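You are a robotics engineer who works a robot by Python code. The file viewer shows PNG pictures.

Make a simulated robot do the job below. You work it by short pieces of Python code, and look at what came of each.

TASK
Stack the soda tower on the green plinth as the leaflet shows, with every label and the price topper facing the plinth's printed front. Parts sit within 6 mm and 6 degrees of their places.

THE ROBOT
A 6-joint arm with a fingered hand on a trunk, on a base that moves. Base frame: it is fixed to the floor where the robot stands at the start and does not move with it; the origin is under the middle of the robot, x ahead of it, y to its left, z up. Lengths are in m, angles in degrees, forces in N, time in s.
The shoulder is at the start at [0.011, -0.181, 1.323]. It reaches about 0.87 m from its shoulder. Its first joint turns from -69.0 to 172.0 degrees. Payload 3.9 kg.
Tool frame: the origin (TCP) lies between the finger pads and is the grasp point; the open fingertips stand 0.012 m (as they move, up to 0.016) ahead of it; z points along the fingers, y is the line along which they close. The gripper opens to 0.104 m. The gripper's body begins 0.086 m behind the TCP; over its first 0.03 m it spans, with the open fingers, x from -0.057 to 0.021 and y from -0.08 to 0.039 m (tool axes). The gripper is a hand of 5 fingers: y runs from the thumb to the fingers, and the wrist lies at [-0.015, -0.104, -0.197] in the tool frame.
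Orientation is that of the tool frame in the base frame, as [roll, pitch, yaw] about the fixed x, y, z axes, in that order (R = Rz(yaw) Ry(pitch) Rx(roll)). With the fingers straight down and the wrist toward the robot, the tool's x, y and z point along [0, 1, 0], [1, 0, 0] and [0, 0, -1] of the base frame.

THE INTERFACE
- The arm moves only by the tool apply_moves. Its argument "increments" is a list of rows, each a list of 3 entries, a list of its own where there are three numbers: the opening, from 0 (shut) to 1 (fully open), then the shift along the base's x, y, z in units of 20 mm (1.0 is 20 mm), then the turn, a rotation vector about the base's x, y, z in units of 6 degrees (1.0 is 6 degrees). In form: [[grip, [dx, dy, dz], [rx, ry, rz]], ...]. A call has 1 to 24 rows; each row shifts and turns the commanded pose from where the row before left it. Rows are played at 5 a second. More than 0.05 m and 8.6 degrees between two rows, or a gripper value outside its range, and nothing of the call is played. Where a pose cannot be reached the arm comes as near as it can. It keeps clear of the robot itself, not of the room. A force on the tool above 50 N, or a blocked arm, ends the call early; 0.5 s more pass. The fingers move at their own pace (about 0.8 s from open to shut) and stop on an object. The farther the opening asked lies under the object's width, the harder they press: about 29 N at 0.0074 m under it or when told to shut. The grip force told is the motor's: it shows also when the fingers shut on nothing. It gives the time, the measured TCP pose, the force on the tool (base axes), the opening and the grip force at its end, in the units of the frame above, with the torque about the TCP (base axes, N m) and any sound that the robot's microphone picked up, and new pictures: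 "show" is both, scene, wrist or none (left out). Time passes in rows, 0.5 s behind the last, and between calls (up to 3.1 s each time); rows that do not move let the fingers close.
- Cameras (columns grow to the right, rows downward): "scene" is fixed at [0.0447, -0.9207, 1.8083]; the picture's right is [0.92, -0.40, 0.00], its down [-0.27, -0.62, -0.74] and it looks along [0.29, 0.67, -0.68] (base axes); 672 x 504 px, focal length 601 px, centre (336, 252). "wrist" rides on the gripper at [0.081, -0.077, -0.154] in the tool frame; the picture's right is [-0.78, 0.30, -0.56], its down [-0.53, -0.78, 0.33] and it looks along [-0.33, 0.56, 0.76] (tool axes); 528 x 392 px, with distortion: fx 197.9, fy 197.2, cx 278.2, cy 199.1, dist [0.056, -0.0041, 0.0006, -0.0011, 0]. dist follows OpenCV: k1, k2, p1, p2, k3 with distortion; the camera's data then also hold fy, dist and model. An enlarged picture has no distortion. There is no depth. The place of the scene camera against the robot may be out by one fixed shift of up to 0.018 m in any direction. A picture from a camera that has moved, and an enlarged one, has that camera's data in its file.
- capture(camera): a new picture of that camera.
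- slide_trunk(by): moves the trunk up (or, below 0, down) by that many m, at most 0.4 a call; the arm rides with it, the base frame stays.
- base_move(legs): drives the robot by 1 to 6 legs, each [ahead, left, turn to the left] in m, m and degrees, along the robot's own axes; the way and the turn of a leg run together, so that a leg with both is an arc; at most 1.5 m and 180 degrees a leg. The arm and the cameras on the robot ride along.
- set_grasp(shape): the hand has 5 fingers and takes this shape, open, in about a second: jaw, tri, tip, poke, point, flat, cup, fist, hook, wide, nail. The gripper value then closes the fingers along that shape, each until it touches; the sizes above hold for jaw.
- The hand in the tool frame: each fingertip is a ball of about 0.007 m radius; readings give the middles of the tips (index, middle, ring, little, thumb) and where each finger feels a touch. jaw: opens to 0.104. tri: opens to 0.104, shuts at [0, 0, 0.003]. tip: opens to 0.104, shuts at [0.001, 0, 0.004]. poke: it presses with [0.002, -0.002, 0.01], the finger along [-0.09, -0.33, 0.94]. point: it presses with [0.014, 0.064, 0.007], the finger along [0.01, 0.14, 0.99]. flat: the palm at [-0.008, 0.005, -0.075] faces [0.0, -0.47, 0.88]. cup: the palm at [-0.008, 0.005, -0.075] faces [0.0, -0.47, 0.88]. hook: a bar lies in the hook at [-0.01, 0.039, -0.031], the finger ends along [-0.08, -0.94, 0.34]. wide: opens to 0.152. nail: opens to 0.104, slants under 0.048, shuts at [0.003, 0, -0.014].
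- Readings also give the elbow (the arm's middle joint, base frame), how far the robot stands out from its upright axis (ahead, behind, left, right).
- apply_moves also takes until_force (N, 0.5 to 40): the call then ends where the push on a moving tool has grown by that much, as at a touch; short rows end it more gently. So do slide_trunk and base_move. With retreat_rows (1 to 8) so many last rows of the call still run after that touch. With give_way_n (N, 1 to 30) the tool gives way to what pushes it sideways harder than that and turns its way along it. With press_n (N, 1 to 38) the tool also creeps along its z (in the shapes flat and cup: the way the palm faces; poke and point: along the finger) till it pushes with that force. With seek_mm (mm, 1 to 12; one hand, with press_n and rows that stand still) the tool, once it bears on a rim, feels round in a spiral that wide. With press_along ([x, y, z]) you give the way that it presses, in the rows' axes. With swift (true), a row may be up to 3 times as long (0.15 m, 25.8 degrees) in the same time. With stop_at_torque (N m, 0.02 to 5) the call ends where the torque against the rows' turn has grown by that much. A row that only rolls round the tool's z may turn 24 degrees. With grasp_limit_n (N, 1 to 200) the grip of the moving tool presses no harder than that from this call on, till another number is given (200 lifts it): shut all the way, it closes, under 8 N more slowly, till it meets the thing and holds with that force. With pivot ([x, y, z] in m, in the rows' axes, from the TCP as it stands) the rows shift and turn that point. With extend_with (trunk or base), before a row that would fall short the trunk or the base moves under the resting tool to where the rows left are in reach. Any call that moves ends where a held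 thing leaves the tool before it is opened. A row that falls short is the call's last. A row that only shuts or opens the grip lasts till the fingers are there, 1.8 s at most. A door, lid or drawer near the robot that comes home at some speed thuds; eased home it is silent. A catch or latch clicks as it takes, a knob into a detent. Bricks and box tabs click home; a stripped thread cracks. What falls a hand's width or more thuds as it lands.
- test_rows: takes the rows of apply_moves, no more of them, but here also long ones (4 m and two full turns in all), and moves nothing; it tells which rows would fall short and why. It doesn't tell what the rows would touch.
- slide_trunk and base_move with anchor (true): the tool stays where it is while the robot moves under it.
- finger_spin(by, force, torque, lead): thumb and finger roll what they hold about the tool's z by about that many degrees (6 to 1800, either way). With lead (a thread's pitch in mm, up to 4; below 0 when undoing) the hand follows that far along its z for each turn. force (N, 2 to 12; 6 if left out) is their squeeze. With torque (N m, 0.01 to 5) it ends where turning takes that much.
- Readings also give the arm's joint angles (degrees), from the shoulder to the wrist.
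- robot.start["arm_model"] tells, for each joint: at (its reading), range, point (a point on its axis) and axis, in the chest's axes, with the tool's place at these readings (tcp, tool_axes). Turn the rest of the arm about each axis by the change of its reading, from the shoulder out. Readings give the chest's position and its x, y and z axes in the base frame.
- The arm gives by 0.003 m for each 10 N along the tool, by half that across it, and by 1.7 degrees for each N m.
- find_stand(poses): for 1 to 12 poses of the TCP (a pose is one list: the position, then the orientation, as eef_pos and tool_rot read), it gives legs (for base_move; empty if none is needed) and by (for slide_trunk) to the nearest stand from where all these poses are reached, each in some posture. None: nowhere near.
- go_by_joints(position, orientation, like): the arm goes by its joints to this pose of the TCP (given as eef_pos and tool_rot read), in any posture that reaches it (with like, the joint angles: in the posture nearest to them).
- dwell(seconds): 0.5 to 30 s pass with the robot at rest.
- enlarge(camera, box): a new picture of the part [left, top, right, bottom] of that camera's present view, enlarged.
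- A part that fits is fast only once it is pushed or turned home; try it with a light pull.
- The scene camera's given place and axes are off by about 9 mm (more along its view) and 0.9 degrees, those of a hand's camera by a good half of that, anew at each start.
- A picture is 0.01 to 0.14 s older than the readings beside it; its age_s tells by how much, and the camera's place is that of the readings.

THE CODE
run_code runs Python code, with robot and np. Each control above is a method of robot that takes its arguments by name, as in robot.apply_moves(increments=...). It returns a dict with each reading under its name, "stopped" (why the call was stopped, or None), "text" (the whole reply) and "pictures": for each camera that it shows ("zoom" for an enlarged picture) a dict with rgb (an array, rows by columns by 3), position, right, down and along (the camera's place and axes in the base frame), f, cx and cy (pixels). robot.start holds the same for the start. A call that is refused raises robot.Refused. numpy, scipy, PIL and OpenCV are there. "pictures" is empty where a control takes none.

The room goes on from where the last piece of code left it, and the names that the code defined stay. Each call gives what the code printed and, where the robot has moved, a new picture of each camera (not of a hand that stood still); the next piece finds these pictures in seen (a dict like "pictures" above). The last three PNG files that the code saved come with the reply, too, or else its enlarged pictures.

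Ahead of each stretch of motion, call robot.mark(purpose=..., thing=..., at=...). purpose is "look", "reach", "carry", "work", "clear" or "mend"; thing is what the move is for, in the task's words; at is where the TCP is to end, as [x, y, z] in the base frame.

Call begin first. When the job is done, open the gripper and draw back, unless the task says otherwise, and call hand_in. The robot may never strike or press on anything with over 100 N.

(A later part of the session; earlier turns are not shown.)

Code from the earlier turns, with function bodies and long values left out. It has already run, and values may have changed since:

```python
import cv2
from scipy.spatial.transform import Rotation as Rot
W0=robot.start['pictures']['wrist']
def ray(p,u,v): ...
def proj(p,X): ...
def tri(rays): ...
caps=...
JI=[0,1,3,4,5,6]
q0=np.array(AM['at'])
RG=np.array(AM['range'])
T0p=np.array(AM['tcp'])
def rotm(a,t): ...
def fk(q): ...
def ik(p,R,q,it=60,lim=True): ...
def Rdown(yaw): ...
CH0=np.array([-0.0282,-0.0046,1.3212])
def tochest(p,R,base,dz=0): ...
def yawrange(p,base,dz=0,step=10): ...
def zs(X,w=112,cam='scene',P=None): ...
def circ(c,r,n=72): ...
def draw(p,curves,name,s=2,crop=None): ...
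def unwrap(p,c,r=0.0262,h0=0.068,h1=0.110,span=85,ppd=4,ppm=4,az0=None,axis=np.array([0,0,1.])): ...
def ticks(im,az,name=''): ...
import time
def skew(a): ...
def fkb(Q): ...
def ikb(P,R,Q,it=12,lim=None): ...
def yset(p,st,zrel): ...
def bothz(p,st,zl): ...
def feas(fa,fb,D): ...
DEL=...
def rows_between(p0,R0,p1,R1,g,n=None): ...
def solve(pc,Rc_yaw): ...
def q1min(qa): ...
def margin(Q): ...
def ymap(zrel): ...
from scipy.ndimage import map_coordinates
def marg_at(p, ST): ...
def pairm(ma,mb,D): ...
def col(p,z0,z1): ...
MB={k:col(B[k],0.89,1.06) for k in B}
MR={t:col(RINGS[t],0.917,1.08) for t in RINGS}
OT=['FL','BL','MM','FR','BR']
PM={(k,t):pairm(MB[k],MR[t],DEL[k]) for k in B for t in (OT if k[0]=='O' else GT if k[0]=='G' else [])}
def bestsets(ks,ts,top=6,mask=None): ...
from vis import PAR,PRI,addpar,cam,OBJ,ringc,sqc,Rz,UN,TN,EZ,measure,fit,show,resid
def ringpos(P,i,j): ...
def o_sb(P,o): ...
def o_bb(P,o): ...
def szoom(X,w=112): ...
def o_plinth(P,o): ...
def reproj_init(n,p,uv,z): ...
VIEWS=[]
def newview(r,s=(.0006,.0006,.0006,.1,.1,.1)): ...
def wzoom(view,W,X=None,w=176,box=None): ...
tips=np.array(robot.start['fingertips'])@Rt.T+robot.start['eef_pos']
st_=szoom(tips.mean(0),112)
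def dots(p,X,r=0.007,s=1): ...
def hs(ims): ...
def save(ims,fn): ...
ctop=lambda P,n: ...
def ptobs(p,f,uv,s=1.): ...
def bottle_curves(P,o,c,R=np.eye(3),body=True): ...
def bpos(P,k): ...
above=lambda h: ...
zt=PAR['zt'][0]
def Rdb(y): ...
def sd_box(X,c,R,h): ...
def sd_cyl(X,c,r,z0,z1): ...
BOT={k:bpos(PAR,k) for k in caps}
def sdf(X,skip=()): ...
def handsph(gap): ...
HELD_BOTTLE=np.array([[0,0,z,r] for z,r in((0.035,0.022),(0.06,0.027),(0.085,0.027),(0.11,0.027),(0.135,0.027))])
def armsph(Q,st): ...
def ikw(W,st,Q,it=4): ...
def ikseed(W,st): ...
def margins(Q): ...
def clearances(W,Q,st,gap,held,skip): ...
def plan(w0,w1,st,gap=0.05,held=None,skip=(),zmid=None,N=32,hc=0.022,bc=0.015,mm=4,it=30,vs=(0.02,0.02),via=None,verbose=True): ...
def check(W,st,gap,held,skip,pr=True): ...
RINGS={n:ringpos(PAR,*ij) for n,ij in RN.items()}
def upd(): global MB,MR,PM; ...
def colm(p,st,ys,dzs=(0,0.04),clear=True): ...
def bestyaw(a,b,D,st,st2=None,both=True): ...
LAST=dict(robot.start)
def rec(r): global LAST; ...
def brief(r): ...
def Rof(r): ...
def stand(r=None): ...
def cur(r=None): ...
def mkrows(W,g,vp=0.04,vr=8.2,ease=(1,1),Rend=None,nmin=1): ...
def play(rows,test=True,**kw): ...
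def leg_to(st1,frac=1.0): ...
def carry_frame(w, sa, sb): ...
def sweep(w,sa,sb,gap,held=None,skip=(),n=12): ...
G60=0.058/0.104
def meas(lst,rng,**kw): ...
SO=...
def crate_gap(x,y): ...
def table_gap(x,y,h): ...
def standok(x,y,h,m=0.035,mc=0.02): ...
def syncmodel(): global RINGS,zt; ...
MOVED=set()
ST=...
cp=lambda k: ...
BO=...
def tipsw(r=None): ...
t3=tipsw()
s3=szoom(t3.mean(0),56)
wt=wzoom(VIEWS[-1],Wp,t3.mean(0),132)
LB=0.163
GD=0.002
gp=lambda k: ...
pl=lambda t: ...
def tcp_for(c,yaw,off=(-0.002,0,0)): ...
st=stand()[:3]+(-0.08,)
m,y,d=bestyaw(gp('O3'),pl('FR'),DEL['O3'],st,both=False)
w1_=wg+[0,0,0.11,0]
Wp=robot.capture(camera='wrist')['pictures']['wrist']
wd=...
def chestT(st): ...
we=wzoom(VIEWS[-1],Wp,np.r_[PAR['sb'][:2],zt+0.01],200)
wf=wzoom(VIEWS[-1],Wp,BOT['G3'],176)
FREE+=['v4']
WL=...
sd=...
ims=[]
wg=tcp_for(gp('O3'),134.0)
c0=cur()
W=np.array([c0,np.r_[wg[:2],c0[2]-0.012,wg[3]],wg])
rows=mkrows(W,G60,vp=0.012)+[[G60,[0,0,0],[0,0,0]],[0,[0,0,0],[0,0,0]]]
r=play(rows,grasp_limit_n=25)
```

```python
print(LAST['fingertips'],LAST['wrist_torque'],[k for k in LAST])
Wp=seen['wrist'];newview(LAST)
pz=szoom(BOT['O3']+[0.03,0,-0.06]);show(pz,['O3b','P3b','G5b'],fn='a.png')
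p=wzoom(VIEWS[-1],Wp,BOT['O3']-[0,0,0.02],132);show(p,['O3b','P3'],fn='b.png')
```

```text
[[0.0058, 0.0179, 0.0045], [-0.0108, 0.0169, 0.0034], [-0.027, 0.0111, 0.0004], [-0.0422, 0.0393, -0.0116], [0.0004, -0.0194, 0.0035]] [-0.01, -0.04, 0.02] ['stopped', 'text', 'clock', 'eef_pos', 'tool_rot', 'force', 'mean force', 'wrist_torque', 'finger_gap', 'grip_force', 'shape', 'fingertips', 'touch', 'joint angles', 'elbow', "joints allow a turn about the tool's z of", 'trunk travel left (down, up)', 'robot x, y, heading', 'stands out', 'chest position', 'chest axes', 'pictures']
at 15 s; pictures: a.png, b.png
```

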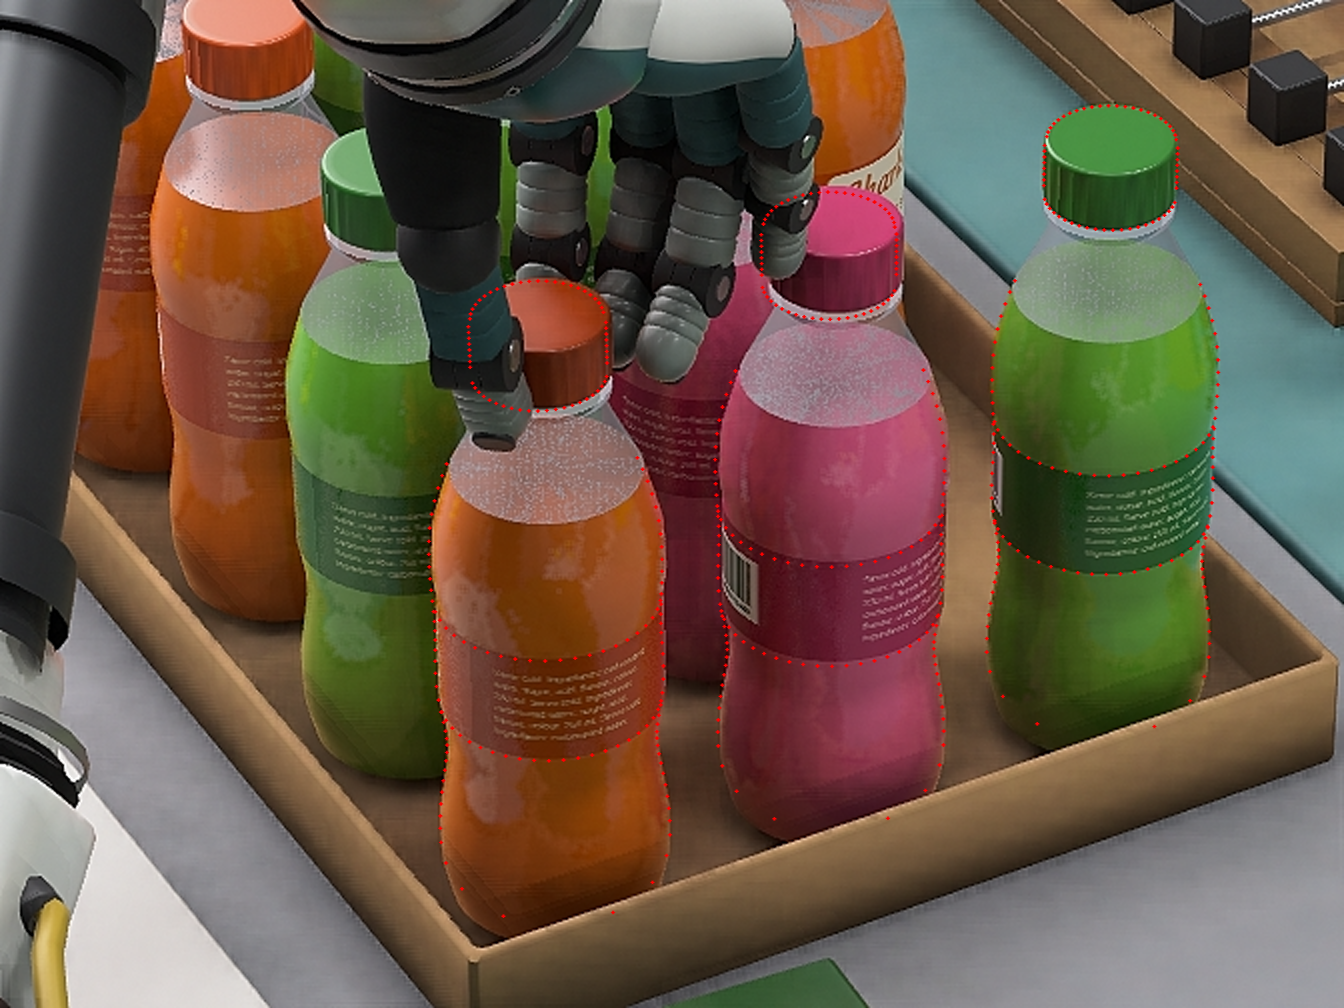

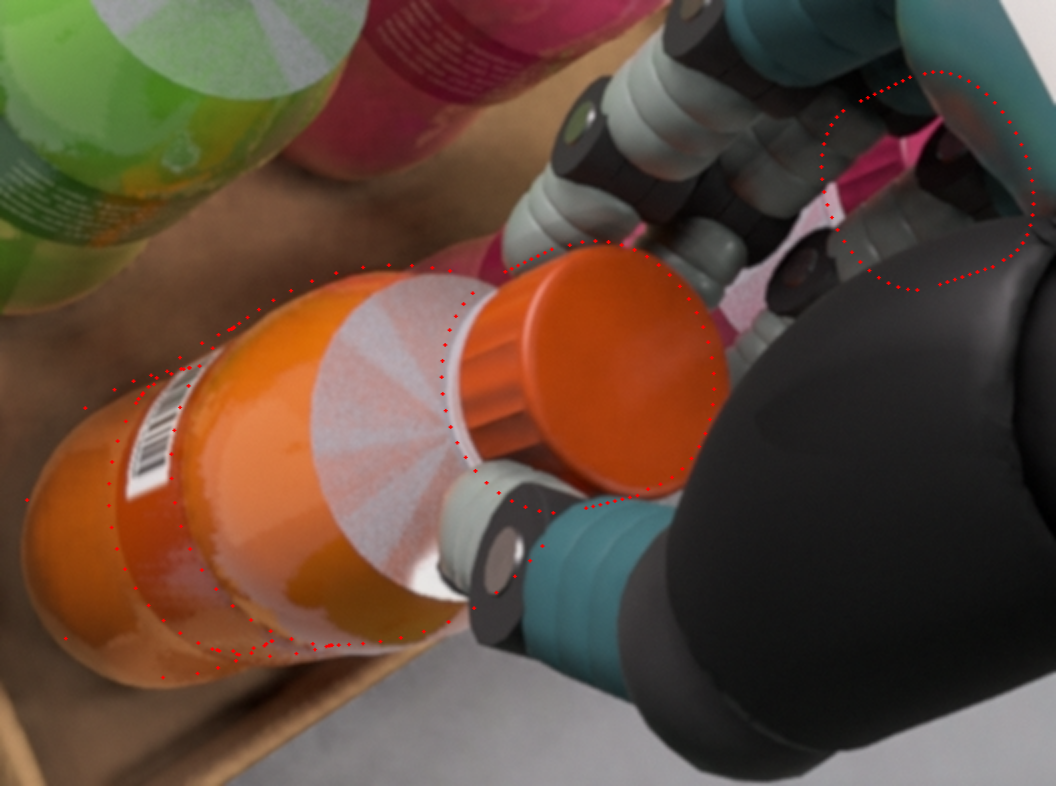

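```python
def carry(k,tgt,dyaw,zmid,hover=0.026,lift=0.045,vp=0.042,**kw):
    c0=cur();st=stand();w1=tcp_for(tgt,c0[3]+dyaw)+[0,0,hover,0]
    W=plan(c0+[0,0,lift,0],w1,st,0.03,HELD_BOTTLE,(k,),zmid=zmid,**kw)
    W=np.vstack([c0,W]);rows=mkrows(W,0,vp=vp,vr=8.5);print(len(rows),'rows');return rows,W
rows,W=carry('O3',pl('FR'),DEL['O3'],1.0)
robot.mark(purpose='carry',thing='orange soda bottle',at=pl('FR').tolist())
r=play(rows,show='both')
```

```text
{'ik': 0.008, 'margin': 22.014, 'arm': 0.13, 'hand': 0.041, 'held': 0.015, 'trunk': 0.125, 'dq': 10.737, 'len': 0.342, 'ztop': 0.974} at (np.int64(0), np.int64(3))
22 rows
NOT PLAYED: would fall short: row 16, 17, 22 (row 16: the arm can't take that pose from this posture; short by 0.006 m and 2.0 degrees; the last pose is in reach with the trunk moved by 0.05 m; with extend_with the robot looks for a place from which the rows are in reach)
fingertips at the last pose, as now bent (base frame): [[0.346, 0.038, 0.956], [0.339, 0.053, 0.956], [0.339, 0.07, 0.96], [0.307, 0.073, 0.972], [0.378, 0.058, 0.957]]
at 15 s; pictures: scene, wrist
```

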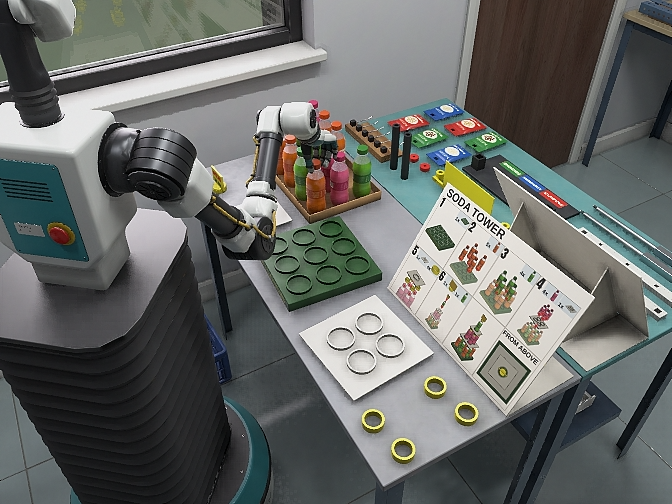

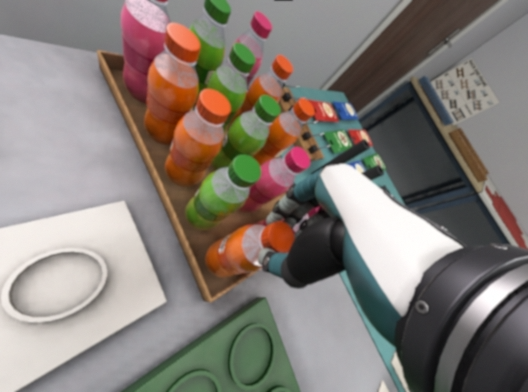

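```python
def detJ(Q):
    pp,RR,pts,axs=fkb(Q);J=np.concatenate([np.cross(axs,pp[:,None]-pts),axs],2);return np.linalg.det(J)
Q,e=ikseed(W,stand())
for w,q,d,ee in list(zip(W,Q,detJ(Q),e))[::2]: print(w,q[JI].round(0),round(d,4),round(ee,4))
print(LAST['joint angles'],detJ(q0[None]))
```

```text
[  0.5162   0.3395   0.9065 134.4   ] [ 24.  13.  99.   6. -86.  12.] -0.0296 0.0
[  0.5162   0.3395   0.9528 140.1414] [ 27.  16. 102.  12. -93.   8.] -0.027 0.0
[  0.5109   0.3291   0.9553 151.6242] [ 26.  22. 105.  25. -93.   1.] -0.0244 0.0
[  0.5017   0.311    0.9578 163.1073] [ 23.  29. 108.  38. -92.  -4.] -0.0211 0.0
[  0.4905   0.2889   0.9603 174.5907] [ 19.  38. 111.  53. -89. -10.] -0.0181 0.0
[  0.4784   0.265    0.9628 186.0742] [ 15.  47. 113.  67. -85. -17.] -0.0154 0.0
[  0.4658   0.2402   0.9653 197.5576] [ 12.  55. 114.  80. -82. -27.] -0.013 0.0
[  0.453    0.2149   0.9677 209.04  ] [  8.  63. 115.  92. -79. -38.] -0.0109 0.0
[  0.4401   0.1896   0.9699 220.5204] [  5.  70. 115. 102. -79. -50.] -0.0092 0.0
[  0.4272   0.1645   0.972  231.9942] [  2.  76. 115. 111. -80. -62.] -0.0077 0.0
[  0.4144   0.1398   0.9735 243.4431] [ -1.  82. 116. 118. -81. -74.] -0.006 0.0
[  0.4016   0.1162   0.9738 254.8302] [ -6.  89. 117. 124. -81. -86.] -0.0038 0.0
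[  0.3893   0.0947   0.972  266.2038] [-13.  99. 119. 129. -78. -99.] -0.0008 0.0002
[  0.3787   0.0779   0.9676 277.5942] [ -14.   99.  122.  127.  -82. -106.] -0.0007 0.0002
[  0.3696   0.0633   0.9613 287.9029] [ -15.   98.  125.  124.  -85. -112.] -0.0007 0.0002
[  0.3629   0.0529   0.9555 295.58  ] [ -16.   98.  128.  121.  -88. -116.] -0.0007 0.0002
[  0.3597   0.05     0.9542 297.3442] [ -18.  100.  129.  121.  -85. -118.] -0.0001 0.0009
[25.4, 13.4, 0.0, 99.5, 5.6, -86.2, 12.1] [-0.0271]
at 15 s; pictures: none, as the robot has not moved
```

```python
def margins(Q):
    return np.c_[np.minimum(Q-RG[:,0],RG[:,1]-Q)[:,[0,1,4,5,6]],Q[:,1]-q1min(Q[:,0]),(Q[:,3]-12)*0.4,-Q[:,5]-25,(-detJ(Q)-0.002)*1500]
def handsph(gap):
    y=gap/2+0.007
    return np.array([[0.006,y,0.006,.008],[-0.011,y,0.006,.008],[-0.028,y,0.003,.008],[-0.042,y,-0.007,.008],[0,-y,0.006,.008],
      [0.005,y*0.6+0.025,-0.025,.012],[-0.03,y*0.6+0.025,-0.028,.012],[0,-y*0.6-0.018,-0.025,.013],
      [0.003,0.045,-0.06,.022],[-0.035,0.045,-0.06,.022],[0,-0.04,-0.06,.022],[-0.015,-0.01,-0.11,.048],[-0.015,-0.05,-0.14,.05],[0.081,-0.077,-0.154,.03]])
gx=np.arange(0.16,0.80,0.02);gy=np.arange(-0.80,0.16,0.02);yaws=np.arange(-70,261,10);gz=np.arange(-0.46,0.04,0.035)
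GX,GY=np.meshgrid(gx,gy,indexing='ij')
def ymap(zrel):
    P=np.c_[GX.ravel(),GY.ravel(),np.full(GX.size,zrel)];rr=np.hypot(P[:,0]-0.039,P[:,1]+0.177)
    use=(rr>0.28)&(rr<0.76);P=P[use];n=len(P)
    # seed each yaw from a far, well-conditioned point and slide inward
    az=np.degrees(np.arctan2(P[:,1]+0.177,P[:,0]-0.039));M=np.full((GX.size,len(yaws)),-20.)
    Q=np.tile(q0,(n,1));Pm=np.array([0.6,-0.25,min(zrel,-0.2)])
    for s in np.linspace(0,1,4)[1:]: Q,ok=ikb(np.tile(T0p+(Pm-T0p)*s,(n,1)),np.tile(Rdown(90),(n,1,1)),Q,4)
    y0=np.clip(np.round((90+az)/10)*10,20,130)
    for s in np.linspace(0,1,7)[1:]: Q,ok=ikb(Pm+(P-Pm)*s,Rdb(90+(y0-90)*s),Q,3)
    idx=np.where(use)[0];i0=((y0-yaws[0])/10).round().astype(int)
    for sg in (1,-1):
        q=Q.copy()
        for k in range(0,20):
            i=i0+sg*k;v=(i>=0)&(i<len(yaws));ii=np.clip(i,0,len(yaws)-1)
            q,ok=ikb(P,Rdb(yaws[ii]),q,4)
            M[idx[v],i[v]]=np.where(ok,margins(q).min(1),-20)[v]
    return np.maximum(M,-20).reshape(*GX.shape,-1)
t=time.time();MM=np.stack([ymap(z) for z in gz],2);print(time.time()-t)
def marg_at(p,ST):
    c,s=np.cos(np.radians(ST[:,2])),np.sin(np.radians(ST[:,2]))
    dx=p[0]-ST[:,0];dy=p[1]-ST[:,1]
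    u=c*dx+s*dy+0.028+0.11*ST[:,3];v=-s*dx+c*dy+0.005;w=p[2]-1.3212-ST[:,3]
    co=np.stack([(u-gx[0])/0.02,(v-gy[0])/0.02,np.maximum((w-gz[0])/0.035,0)])
    return np.stack([map_coordinates(MM[...,k],co,order=1,cval=-20) for k in range(len(yaws))],1)
for k in (1,4,8):
    F=MM[:,:,k]>3;print('zrel',gz[k].round(3));print('      '+' '.join('%9.2f'%y for y in gy[::4]))
    for i in range(0,len(gx),3):
        print('%.2f  '%gx[i]+' '.join(('%4d:%-4d'%(yaws[F[i,j]].min(),yaws[F[i,j]].max()) if F[i,j].any() else '    -    ') for j in range(0,len(gy),4)))
yp=cur()[3]+DEL['O3']
for t_ in OT: print(t_,[colm(pl(t_),stand()[:3]+(dz,),[yp],(0,0.03)).round(1) for dz in (-0.08,-0.03,0.03)])
```

```text
40.920451164245605
zrel -0.425
          -0.80     -0.72     -0.64     -0.56     -0.48     -0.40     -0.32     -0.24     -0.16     -0.08      0.00      0.08
0.16      -         -         -         -         -         -         -         -         -         -         -         -    
0.22      -      -70:-40   -70:-60   -60:-60      -      -10:20       -         -         -         -         -         -    
0.28   -30:50       -         -         -      -10:10      0:40     40:70       -         -         -         -         -    
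0.34     0:40    -40:90    -70:20    -30:20    -10:30    -10:60     40:200    90:190   140:180      -         -         -    
0.40      -      -20:80    -50:120   -50:160   -20:190   -10:190   -10:190    90:190   140:180      -         -         -    
0.46      -       10:60    -30:100   -50:140   -40:180   -20:180   -20:190   100:180   130:180      -         -         -    
0.52      -         -        0:80    -20:120   -40:150   -60:180   -30:190    70:190   120:190   170:190      -         -    
0.58      -         -         -       10:90    -10:120   -20:150   -30:170   -30:190   110:200   150:200   190:200      -    
0.64      -         -         -         -       30:90     10:120     0:140     0:160    90:160   130:170   160:160      -    
0.70      -         -         -         -         -       60:80     40:110    40:120    50:130   110:130      -         -    
0.76      -         -         -         -         -         -         -         -         -         -         -         -    
zrel -0.32
          -0.80     -0.72     -0.64     -0.56     -0.48     -0.40     -0.32     -0.24     -0.16     -0.08      0.00      0.08
0.16      -         -         -         -         -         -         -         -         -         -         -         -    
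0.22      -         -         -         -         -         -         -         -         -         -         -         -    
0.28      -         -         -         -         -         -       40:40       -         -         -         -         -    
0.34    60:60    -60:110   -30:-20      -      180:200   200:210    40:200    90:200   140:170      -         -         -    
0.40     0:50    -40:100   -30:140      -      160:180    30:190    20:190    90:180   130:160      -         -         -    
0.46      -      -10:80    -40:120   -20:60      0:170    10:170    10:180    80:170   120:150      -         -         -    
0.52      -       20:50    -20:100   -40:130   -20:170     0:170     0:170    70:170   110:160      -         -         -    
0.58      -         -       20:70    -10:110   -30:140   -40:170   -10:170   -10:170   110:170   150:180   220:220      -    
0.64      -         -         -       30:80      0:110   -10:140   -10:160   -10:170    90:180   130:180   170:180      -    
0.70      -         -         -         -       50:70     30:110    20:130    20:140    30:150   110:150   140:150      -    
0.76      -         -         -         -         -         -         -       70:90     70:100    90:100      -         -    
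zrel -0.18
          -0.80     -0.72     -0.64     -0.56     -0.48     -0.40     -0.32     -0.24     -0.16     -0.08      0.00      0.08
0.16      -         -         -         -         -         -         -         -         -         -         -         -    
0.22      -         -         -         -         -         -         -         -         -         -         -         -    
0.28      -         -         -         -         -         -         -         -         -         -         -         -    
0.34      -         -         -         -         -      200:200   190:200   180:200   160:180      -         -         -    
0.40      -      -40:100     0:0        -      160:170   170:180      -      140:180      -         -         -         -    
0.46      -      -20:90    -20:120   120:140    40:150    60:160    90:160   120:150      -         -         -         -    
0.52      -       10:60    -20:110   -10:140    30:140    60:150    90:150      -         -         -         -         -    
0.58      -         -       10:80    -20:120   -20:150    20:140    30:140    30:130   100:100      -         -         -    
0.64      -         -         -       20:90      0:120   -10:140   -10:160    10:160    80:160   120:170   160:190      -    
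0.70      -         -         -         -       40:90     20:110    10:130    10:150    20:150   110:160   140:150      -    
0.76      -         -         -         -         -         -       60:90     50:110    60:120    70:120      -         -    
FL [array([-34.9]), array([-35.2]), array([-31.3])]
BL [array([-36.3]), array([-28.8]), array([-17.7])]
MM [array([-26.8]), array([-26.7]), array([-24.7])]
FR [array([-20.]), array([5.9]), array([-5.])]
BR [array([-24.3]), array([-23.]), array([-20.1])]
at 15 s; pictures: none, as the robot has not moved
```

```python
def col(p,z0,z1):
    m=np.minimum(*[marg_at([p[0],p[1],z],ST) for z in (z0,z0+0.035)])
    return np.minimum(m,marg_at([p[0],p[1],z1],ST).max(1)[:,None])
def at_yaw(M,yw):  # margin at world yaw for all stands
    best=np.full(len(ST),-20.)
    for y in (yw,yw-360):
        f=(y-ST[:,2]-yaws[0])/10;i=np.floor(f).astype(int);v=(i>=0)&(i<len(yaws)-1);i=np.clip(i,0,len(yaws)-2);a=f-i;r=np.arange(len(ST))
        best=np.maximum(best,np.where(v,M[r,i]*(1-a)+M[r,i+1]*a,-20))
    return best
def fingerclear(p,ys,skip,gap=0.05):
    h=handsph(gap);W=np.array([tcp_for(p,y) for y in ys]);H=W[:,None,:3]+np.einsum('nij,kj->nki',Rdb(W[:,3]),h[:,:3])
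    return (sdf(H,skip)-h[:,3]).min(1)
def pair2(k,t):
    ys=np.arange(20,340,5.);fc=fingerclear(gp(k),ys,(k,));best=np.full(len(ST),-20.);arg=np.zeros(len(ST))
    for y,f in zip(ys,fc):
        if f<0.005: continue
        m=np.minimum(at_yaw(MB[k],y),at_yaw(MR[t],(y+DEL[k])%360));u=m>best;best[u]=m[u];arg[u]=y
    return best,arg
ST=np.array([(x,y,h,dz) for x in np.arange(-0.14,0.13,0.02) for y in np.arange(-0.2,0.13,0.02) for h in range(35,111,5) if standok(x,y,h) for dz in (0.03,0,-0.04,-0.08,-0.12,-0.16,-0.2)])
def upd(ks,ts):
    global MB,MR,PM
    MB={k:col(BOT[k],0.907,1.07) for k in ks}
    MR={t:col(RINGS[t],0.935,1.08) for t in ts}
    PM={(k,t):pair2(k,t) for k in ks for t in ts}
BOT.pop('O3');MOVED.add('O3')
t=time.time();upd(['O2','O1','O5','O4'],OT);print(time.time()-t)
for t_ in OT: PM[('O3',t_)]=(at_yaw(MR[t_],yp),np.full(len(ST),134.4))
for (k,t),(m,a) in PM.items():
    i=m.argmax()
    if m[i]>0:print(k,t,(m>3).sum(),m[i].round(1),ST[i].round(2),a[i])
same=np.isclose(ST[:,3],-0.08)
bestsets(['O3','O2'],OT,8,same);bestsets(['O3','O1'],OT,3,same);bestsets(['O3','O2','O1'],OT,4);bestsets(['O5','O4'],OT,2);bestsets(['O1','O5'],OT,2);bestsets(['O1','O2'],OT,4)
```

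```text
7.614846706390381
O2 FL 666 13.0 [ 0.06 -0.1  85.    0.  ] 115.0
O2 BL 301 12.9 [-0.06  0.02 70.   -0.04] 90.0
O2 MM 72 9.1 [ 0.    0.02 65.    0.03] 115.0
O2 BR 0 2.2 [ 0.06 -0.12 65.   -0.2 ] 110.0
O1 FL 0 2.0 [ 0.04 -0.06 85.   -0.04] 105.0
O3 FL 24 7.4 [  0.06  -0.14 100.     0.03] 134.4
O3 MM 0 2.8 [ 0.08 -0.2  90.    0.  ] 134.4
O3 FR 0 1.5 [ 0.   -0.2  85.    0.03] 134.4
['O3', 'O2'] (np.float64(1.2), ('MM', 'FL'), [0.08, -0.16, 85.0, -0.08], [134.4, 115.0])
['O3', 'O2'] (np.float64(1.2), ('MM', 'BL'), [0.08, -0.16, 85.0, -0.08], [134.4, 110.0])
['O3', 'O2'] (np.float64(-5.0), ('FL', 'BL'), [0.06, -0.2, 95.0, -0.08], [134.4, 125.0])
['O3', 'O2'] (np.float64(-10.0), ('BL', 'FL'), [0.08, -0.1, 90.0, -0.08], [134.4, 130.0])
['O3', 'O2'] (np.float64(-10.5), ('FL', 'MM'), [0.08, -0.18, 95.0, -0.08], [134.4, 165.0])
['O3', 'O2'] (np.float64(-11.2), ('BR', 'FL'), [0.04, -0.16, 80.0, -0.08], [134.4, 125.0])
['O3', 'O2'] (np.float64(-11.2), ('BR', 'MM'), [0.04, -0.16, 80.0, -0.08], [134.4, 130.0])
['O3', 'O2'] (np.float64(-11.6), ('BR', 'BL'), [0.06, -0.16, 80.0, -0.08], [134.4, 120.0])
['O3', 'O1'] (np.float64(-9.1), ('FL', 'BL'), [0.04, -0.04, 80.0, -0.08], [134.4, 90.0])
['O3', 'O1'] (np.float64(-10.0), ('BL', 'FL'), [0.08, -0.1, 90.0, -0.08], [134.4, 105.0])
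['O3', 'O1'] (np.float64(-10.8), ('MM', 'FL'), [-0.02, -0.0, 70.0, -0.08], [134.4, 100.0])
['O3', 'O2', 'O1'] (np.float64(-7.9), ('MM', 'FL', 'BL'), [0.02, 0.04, 65.0, -0.04], [134.4, 105.0, 85.0])
['O3', 'O2', 'O1'] (np.float64(-8.0), ('MM', 'BL', 'FL'), [0.02, 0.04, 65.0, -0.04], [134.4, 90.0, 85.0])
['O3', 'O2', 'O1'] (np.float64(-9.3), ('FL', 'BL', 'MM'), [0.08, -0.1, 85.0, -0.04], [134.4, 110.0, 125.0])
['O3', 'O2', 'O1'] (np.float64(-9.5), ('BL', 'FL', 'MM'), [0.08, -0.1, 85.0, -0.04], [134.4, 120.0, 125.0])
['O5', 'O4'] (np.float64(-17.9), ('BL', 'FL'), [0.04, -0.0, 70.0, -0.16], [200.0, 170.0])
['O5', 'O4'] (np.float64(-18.0), ('MM', 'BL'), [0.04, 0.08, 60.0, -0.04], [195.0, 160.0])
['O1', 'O5'] (np.float64(-10.0), ('MM', 'BL'), [0.04, 0.06, 55.0, -0.04], [90.0, 170.0])
['O1', 'O5'] (np.float64(-10.0), ('BR', 'BL'), [0.04, 0.06, 55.0, -0.04], [90.0, 170.0])
['O1', 'O2'] (np.float64(-0.5), ('FL', 'BL'), [-0.02, 0.06, 65.0, -0.04], [90.0, 80.0])
['O1', 'O2'] (np.float64(-5.0), ('MM', 'FL'), [0.02, 0.02, 65.0, -0.04], [100.0, 90.0])
['O1', 'O2'] (np.float64(-5.0), ('MM', 'BL'), [0.02, 0.02, 65.0, -0.04], [100.0, 75.0])
['O1', 'O2'] (np.float64(-5.8), ('BL', 'FL'), [0.04, 0.02, 70.0, 0.0], [95.0, 110.0])
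at 15 s; pictures: none, as the robot has not moved
```

```python
import os
fs=sorted(os.listdir('.'));print([f for f in fs if 'wrist' in f or f.endswith('.json')][:40])
def floorview(p,z=0):
    xs=np.arange(0.9,-0.7,-0.004);ys=np.arange(0.8,-1.2,-0.004);X,Y=np.meshgrid(xs,ys,indexing='ij')
    P=np.stack([X,Y,np.full(X.shape,z)],-1).reshape(-1,3);uv=proj(p,P)
    d=(P-p['position']);c=d@p['along']/np.linalg.norm(d,axis=1);uv[c<0.45]=-10
    uv=uv.reshape(*X.shape,2).astype(np.float32);im=cv2.remap(p['rgb'],uv[...,0],uv[...,1],cv2.INTER_LINEAR)
    for (x,y) in [(0,0),(0.05,-0.2)]: cv2.circle(im,(int((0.8-y)/0.004),int((0.9-x)/0.004)),int(0.285/0.004),(255,255,0),1)
    return im
save([floorview(W0),floorview(VIEWS[1][1]['pictures']['wrist']),floorview(seen['scene'])],'a.png')
```

```text
['now.json']
at 15 s; pictures: a.png
```

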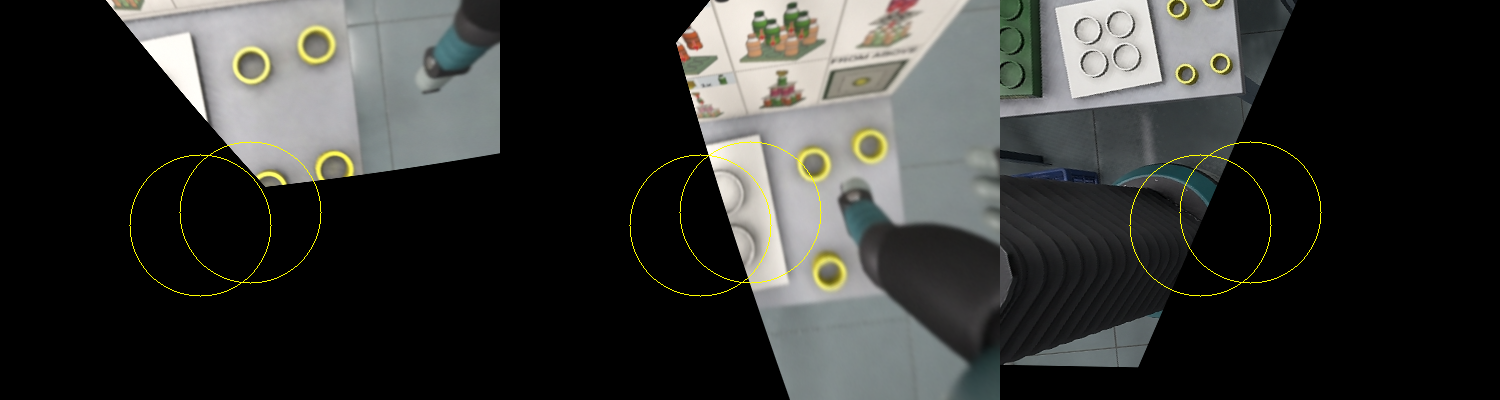

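```python
for dz in np.arange(-0.07,0.031,0.01):
    st=stand()[:3]+(dz,)
    Wt=np.array([tcp_for(pl('FR'),yp+d)+[0,0,h,0] for h in (0,0.026,0.05) for d in (0,)]);Q,e=ikseed(Wt,st)
    print(round(dz,2),margins(Q).min(1).round(1),margins(Q).argmin(1),e.round(4),Q[0,JI].round(0),detJ(Q).round(4))
st=stand()[:3]+(-0.02,)
W=plan(cur()+[0,0,0.06,0],tcp_for(pl('FR'),yp)+[0,0,0.026,0],st,0.03,HELD_BOTTLE,('O3',),zmid=0.98,it=60,mm=5);print(W[::3])
```

```text
-0.07 [ 2.1 -3.  -0.7] [8 8 8] [0.     0.0036 0.0136] [ -15.   86.  127.  112.  -94. -112.] [-0.0034  0.     -0.0015]
-0.06 [ 4.3 -1.3 -2.5] [8 8 8] [0.     0.0001 0.0062] [ -14.   80.  127.  109.  -98. -110.] [-0.0049 -0.0012 -0.0003]
-0.05 [ 6.1  2.1 -3. ] [8 8 8] [0.     0.     0.0025] [ -12.   75.  126.  106. -102. -110.] [-0.006  -0.0034 -0.    ]
-0.04 [ 7.6  4.2 -0.2] [8 8 8] [0. 0. 0.] [ -12.   71.  125.  103. -105. -110.] [-0.0071 -0.0048 -0.0018]
-0.03 [6.9 6.  2.5] [3 8 8] [0. 0. 0.] [ -11.   67.  124.  100. -108. -110.] [-0.008  -0.006  -0.0037]
-0.02 [4.5 7.5 4.5] [3 8 8] [0. 0. 0.] [ -10.   64.  123.   97. -111. -110.] [-0.0089 -0.007  -0.005 ]
-0.01 [2.2 6.8 6.1] [3 3 8] [0. 0. 0.] [ -10.   60.  122.   94. -113. -111.] [-0.0097 -0.0079 -0.0061]
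0.0 [0.2 4.4 7.6] [3 3 8] [0. 0. 0.] [ -10.   57.  121.   91. -115. -112.] [-0.0104 -0.0087 -0.0071]
0.01 [-1.5  2.2  6.2] [3 3 3] [0. 0. 0.] [  -9.   54.  120.   88. -117. -113.] [-0.0111 -0.0095 -0.0079]
0.02 [-3.1  0.2  3.9] [3 3 3] [0. 0. 0.] [  -9.   52.  118.   86. -118. -114.] [-0.0118 -0.0102 -0.0087]
0.03 [-4.5 -1.6  1.8] [3 3 3] [0. 0. 0.] [  -8.   49.  117.   83. -119. -116.] [-0.0124 -0.0109 -0.0095]
{'ik': 0.0, 'margin': 4.96, 'arm': 0.183, 'hand': 0.052, 'held': 0.019, 'trunk': 0.115, 'dq': 7.898, 'len': 0.332, 'ztop': 0.976} at (np.int64(87), np.int64(8))
[[  0.5162   0.3395   0.9665 134.4   ]
 [  0.5112   0.3304   0.969  149.5235]
 [  0.4974   0.3051   0.9713 164.6585]
 [  0.4805   0.2742   0.9733 179.8142]
 [  0.4626   0.2414   0.9749 194.994 ]
 [  0.4444   0.208    0.9757 210.1916]
 [  0.4262   0.1744   0.9753 225.3871]
 [  0.4081   0.1408   0.9736 240.5415]
 [  0.3904   0.1078   0.9704 255.5885]
 [  0.3741   0.0771   0.966  270.4055]
 [  0.3618   0.0538   0.9619 284.7149]]
at 15 s; pictures: none, as the robot has not moved
```

```python
robot.mark(purpose='carry',thing='orange soda bottle',at=pl('FR').tolist())
r=rec(robot.slide_trunk(by=0.056));brief(r)
if not r['stopped']:
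    c0=cur();W=plan(c0,tcp_for(pl('FR'),yp)+[0,0,0.026,0],stand(),0.03,HELD_BOTTLE,('O3',),zmid=0.98,it=60,mm=5)
    rows=mkrows(W,0,vp=0.042,vr=8.4);print(len(rows))
    r=play(rows,show='both')
```

```text
pos [0.5162, 0.338, 0.9602] rot [-180.0, 0.2, 134.4] F [-0.4, -0.3, -1.5] gap 0.0188 25.4 base [-0.0573, 0.0598, 56.2] chest [-0.0696, 0.0361, 1.2988] t 16.5  
   > touch: [[0.0042, 0.0144, 0.004], [-0.0093, 0.0138, 0.0037], -, -, [0.0005, -0.014, 0.0036]]
{'ik': 0.0, 'margin': 4.972, 'arm': 0.179, 'hand': 0.046, 'held': 0.017, 'trunk': 0.114, 'dq': 7.668, 'len': 0.329, 'ztop': 0.96} at (np.int64(90), np.int64(8))
21
pos [0.3599, 0.0493, 0.963] rot [179.8, -0.1, -66.2] F [0.3, -0.3, -2.6] gap 0.0193 25.1 base [-0.0573, 0.0598, 56.2] chest [-0.0707, 0.0354, 1.2984] t 21.2  
   > touch: [[0.0041, 0.0145, 0.0044], [-0.0077, 0.0136, 0.0039], -, -, [0.0001, -0.0151, 0.0031]]
   > joints allow a turn about the tool's z of: [0.0, -10.0]
at 21 s; pictures: scene, wrist
```

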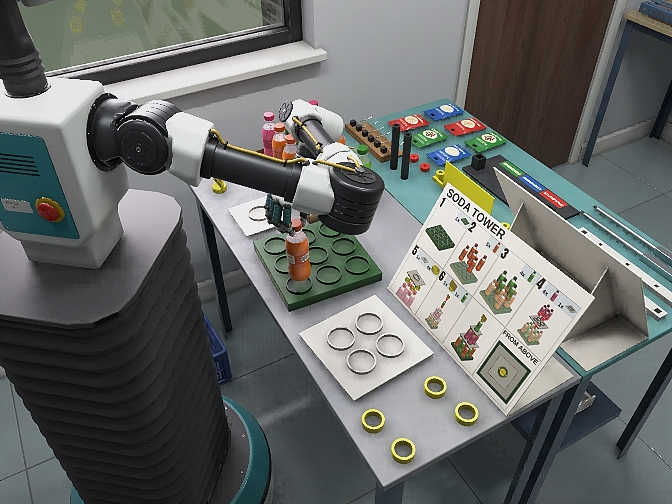

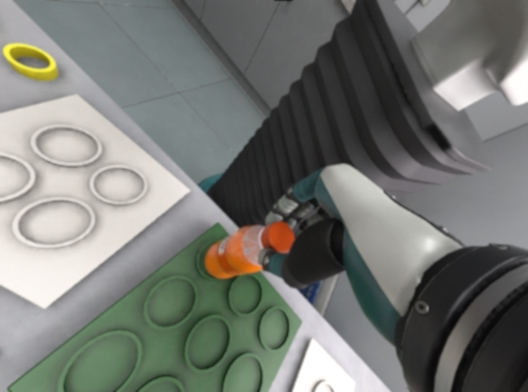

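```python
Wp=seen['wrist'];newview(LAST);vn=VIEWS[-1][0];FREE+=[vn]
Wc=cam(dict(Wp,cam='wrist',view=vn,tcp=np.array(LAST['eef_pos'])));save(floorview(Wc),'c.png')
def heldR(P): return Rot.from_rotvec(np.radians([P['held'][3],P['held'][4],0])).as_matrix()
OBJ['held']=lambda P,o:bottle_curves(P,o,P['held'][:3],heldR(P))
c=np.array(LAST['eef_pos'])+Rof(LAST)@[-0.002,0,-GD]
addpar('held',np.r_[c,0,0],[.003,.003,.004,3,3])
sh=szoom(c-[0,0,0.09]);wh=wzoom(VIEWS[-1],Wp,c-[0,0,0.05],120);wg1=wzoom(VIEWS[-1],Wp,RINGS['MM'],200);wg2=wzoom(VIEWS[-1],Wp,np.r_[PAR['bb'][:2],zt+0.01],220)
WL+=[(wg1,'plinth'),(wg2,'bb')]
for rng in (0.002,0.0015):
    WO=meas(WL,rng);sd=fit(SO+WO+BO,FREE,it=2)
for n in ['zt','zcap','plinth','scene','wrist',vn]:print(n,PAR[n],sd[n])
syncmodel()
for rng in (0.004,0.002,0.0015):
    HO=meas([(sh,'held'),(wh,'held')],rng);sd=fit(HO,['held'],it=3)
print(PAR['held'],sd,'rel',Rof(LAST).T@(PAR['held'][:3]-LAST['eef_pos']))
save([show(sh,['held','plinth'],HO,s=2)[:,350:1000],show(wh,['held','plinth'],HO,s=2)],'a.png')
ims=[]
for p in (sh,wh):
    im,az=unwrap(cam(p),PAR['held'][:3],ppd=4,ppm=2,r=0.0263,axis=heldR(PAR)[:,2]);ims.append(ticks(im,az))
save(ims,'b.png')
```

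```text
zt [0.7436] [0.0038]
zcap [0.1658] [0.0006]
plinth [0.4344 0.1324 1.9706] [0.0003 0.0003 0.0817]
scene [-0.     -0.0048 -0.0109  0.771  -0.4702  0.0845] [0.0015 0.0012 0.004  0.0393 0.0554 0.0453]
wrist [-0.0008  0.0011 -0.0025  0.3723  0.3787  0.5738] [0.0021 0.0014 0.0029 0.0744 0.0603 0.0633]
v6 [-0.0003  0.     -0.0002  0.0287  0.0441  0.0462] [0.0005 0.0005 0.0004 0.0787 0.0908 0.0625]
[ 0.3589  0.053   0.9668  0.3765 -1.7765] {'held': array([0.0002, 0.0001, 0.0002, 0.1044, 0.1058])} rel [-0.0038 -0.0006 -0.0038]
at 21 s; pictures: c.png, a.png, b.png
```

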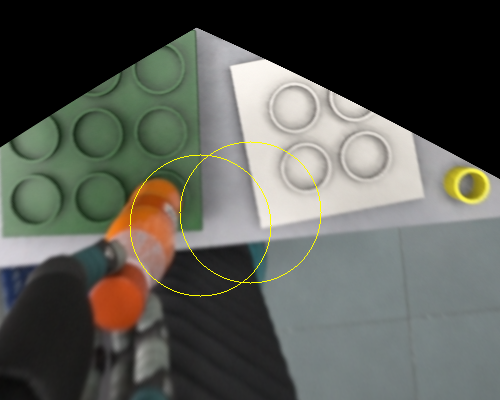

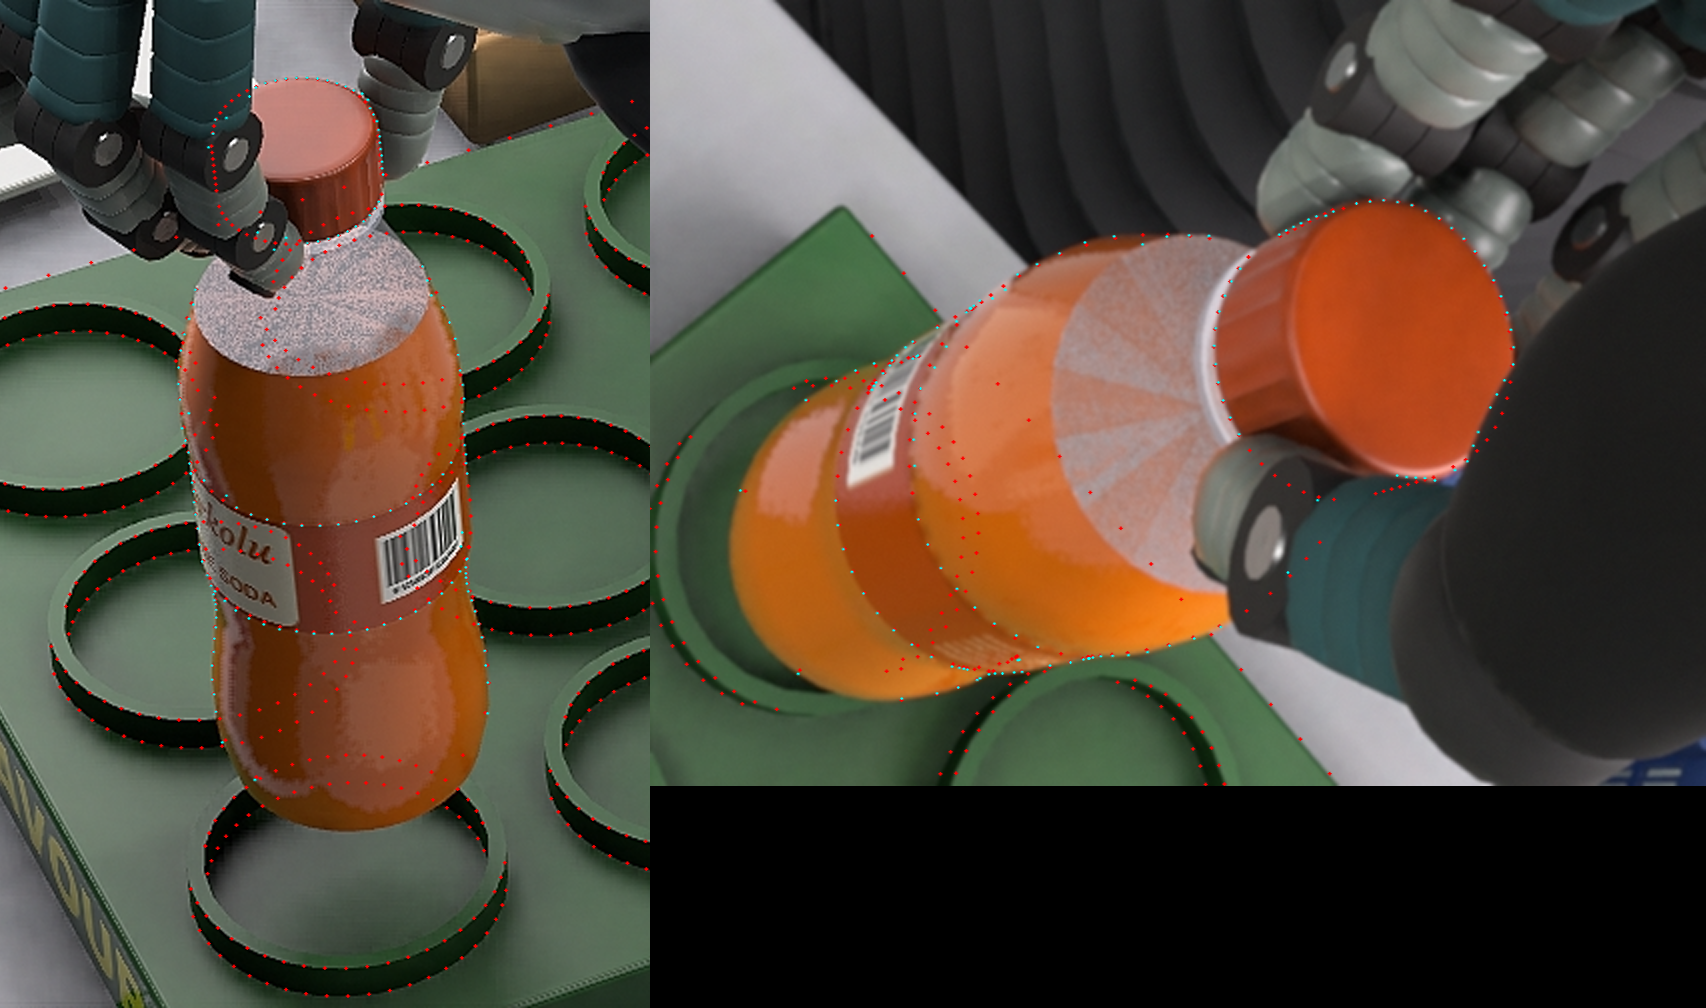

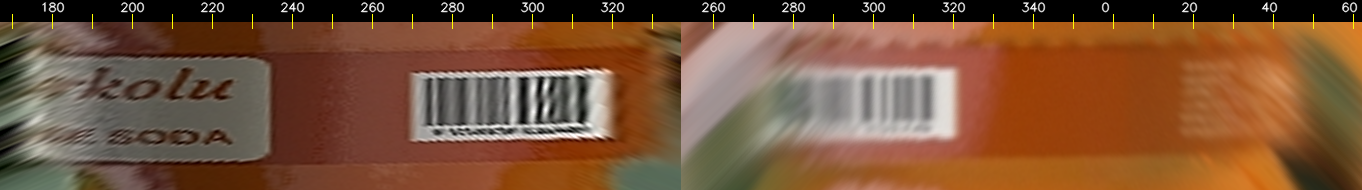

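```python
def pose_rows(seq,g,p0=None,R0=None):
    p=np.array(LAST['eef_pos']) if p0 is None else p0;R=Rof(LAST) if R0 is None else R0;rows=[]
    for p1,R1 in seq:
        rows.append([g,((p1-p)/0.02).tolist(),(np.degrees(Rot.from_matrix(R1@R.T).as_rotvec())/6).tolist()]);p,R=p1,R1
    return rows
def setdown_rows(ref,Rheld,tgt,dyaw,g=0,clear=0.011,over=0.003,fine=0.0012,vp=0.012,slow=0.003):
    # ref: a point of the held part (now), tgt: where that point is to rest; Rheld: its present tilt
    p0=np.array(LAST['eef_pos']);R0=Rof(LAST);C=Rz(dyaw)@Rheld.T;p1=tgt+C@(p0-ref);R1=C@R0
    rv=Rot.from_matrix(C).as_rotvec();top=p1+[0,0,clear]
    n=max(2,int(np.ceil(np.linalg.norm(top-p0)/vp)),int(np.ceil(np.degrees(np.linalg.norm(rv))/5)));seq=[]
    for i in range(1,n+1):
        s=i/n;u=min(1,s*1.5);p=p0+(top-p0)*[u,u,s];seq.append((p,Rot.from_rotvec(rv*u).as_matrix()@R0))
    m=max(1,int(np.ceil((clear-slow)/0.004)))
    for h in list(np.linspace(clear,slow,m+1)[1:])+list(np.arange(slow-fine,-over-1e-6,-fine)): seq.append((p1+[0,0,h],R1))
    return pose_rows(seq,g),p1
tgt=RINGS['FR']+[0,0,LB]
rows,p1=setdown_rows(PAR['held'][:3],heldR(PAR),tgt,0.8,slow=0.004,over=0.004);print(len(rows),p1,tgt)
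robot.mark(purpose='carry',thing='orange soda bottle',at=p1.tolist())
r=play(rows,until_force=2.0,show='both')
```

```text
10 [0.3601 0.048  0.9327] [0.3592 0.0518 0.9366]
pos [0.3591, 0.049, 0.9308] rot [178.2, 0.3, -65.3] F [0.1, -0.5, -2.7] gap 0.0193 25.0 base [-0.0573, 0.0598, 56.2] chest [-0.0708, 0.0354, 1.2983] t 24.0 STOP stopped in row 10: the force on the tool changed by as much as was asked; the commanded pose now lies on the row's line, as far along as the tool got
   > touch: [[0.0046, 0.0135, 0.0038], [-0.0079, 0.0137, 0.0038], -, -, [0.0003, -0.0153, 0.0031]]
   > joints allow a turn about the tool's z of: [20.0, 0.0]
   > stopped in row 10: the force on the tool changed by as much as was asked; the commanded pose now lies on the row's line, as far along as the tool got
at 24 s; pictures: scene, wrist
```

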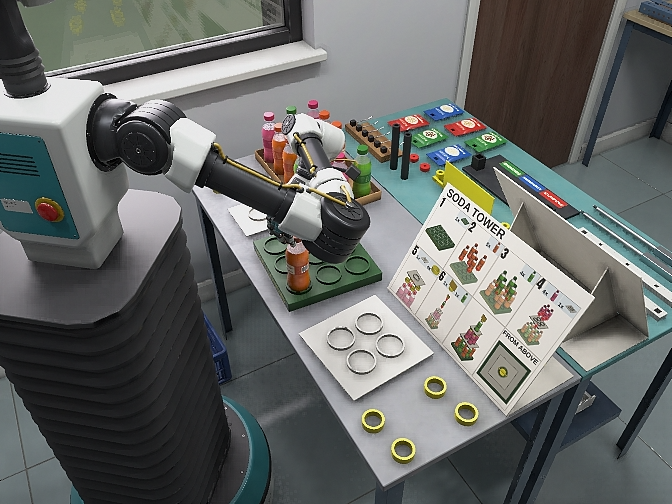

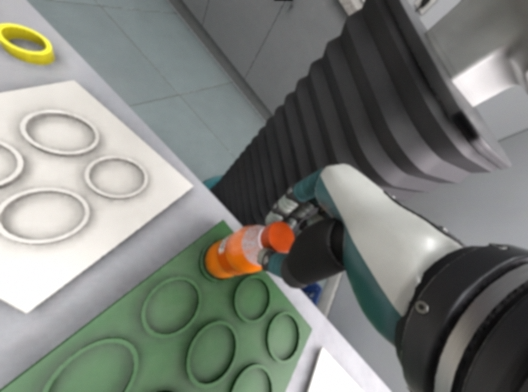

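```python
def look_held(c0,tilt=(0,0),rngs=(0.004,0.002,0.0015),use_scene=True,pics=True,extra=(),smask=None):
    Wp=robot.capture(camera='wrist')['pictures']['wrist'];newview(LAST);vn=VIEWS[-1][0]
    addpar('held',np.r_[c0,tilt],[.003,.003,.004,3,3])
    sh=szoom(c0-[0,0,0.085]);wh=wzoom(VIEWS[-1],Wp,c0-[0,0,0.05],120)
    ref=[(wzoom(VIEWS[-1],Wp,X,w),n) for X,w,n in extra]
    if ref:
        for rng in (0.003,0.0015): RO=meas(ref,rng);fit(RO,[vn],it=2)
        print('view',PAR[vn])
    for rng in rngs:
        HO=meas(([(sh,'held')+((smask,) if smask else ())] if use_scene else [])+[(wh,'held')],rng);sd=fit(HO,['held'],it=3)
    print('held',PAR['held'],'rel',Rof(LAST).T@(PAR['held'][:3]-LAST['eef_pos']),'res',[round(float(np.median(np.abs(resid(o,PAR)))),2) for o in HO])
    if pics:
        a=hs([show(sh,['held'],HO,s=1)[:,170:500],show(wh,['held'],HO,s=1)]);ims=[]
        for p in (sh,wh):
            im,az=unwrap(cam(p),PAR['held'][:3],ppd=4,ppm=2,r=0.0263,axis=heldR(PAR)[:,2],span=72);ims.append(ticks(im,az))
        b=hs(ims);Wd=max(a.shape[1],b.shape[1]);pad=lambda i:np.hstack([i,np.zeros((i.shape[0],Wd-i.shape[1],3),np.uint8)])
        save(np.vstack([pad(a),pad(b)]),'a.png')
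    return sh,wh
sh,wh=look_held(np.array(LAST['eef_pos'])+Rof(LAST)@[-0.0038,-0.0006,-0.0038])
print(RINGS['FR']);show(sh,['plinth'],fn='b.png')
```

```text
held [0.3593 0.0517 0.9358 0.1152 0.1951] rel [-0.0025 -0.0011 -0.005 ] res [0.48, 0.75]
[0.3592 0.0518 0.7736]
at 24 s; pictures: a.png, b.png
```

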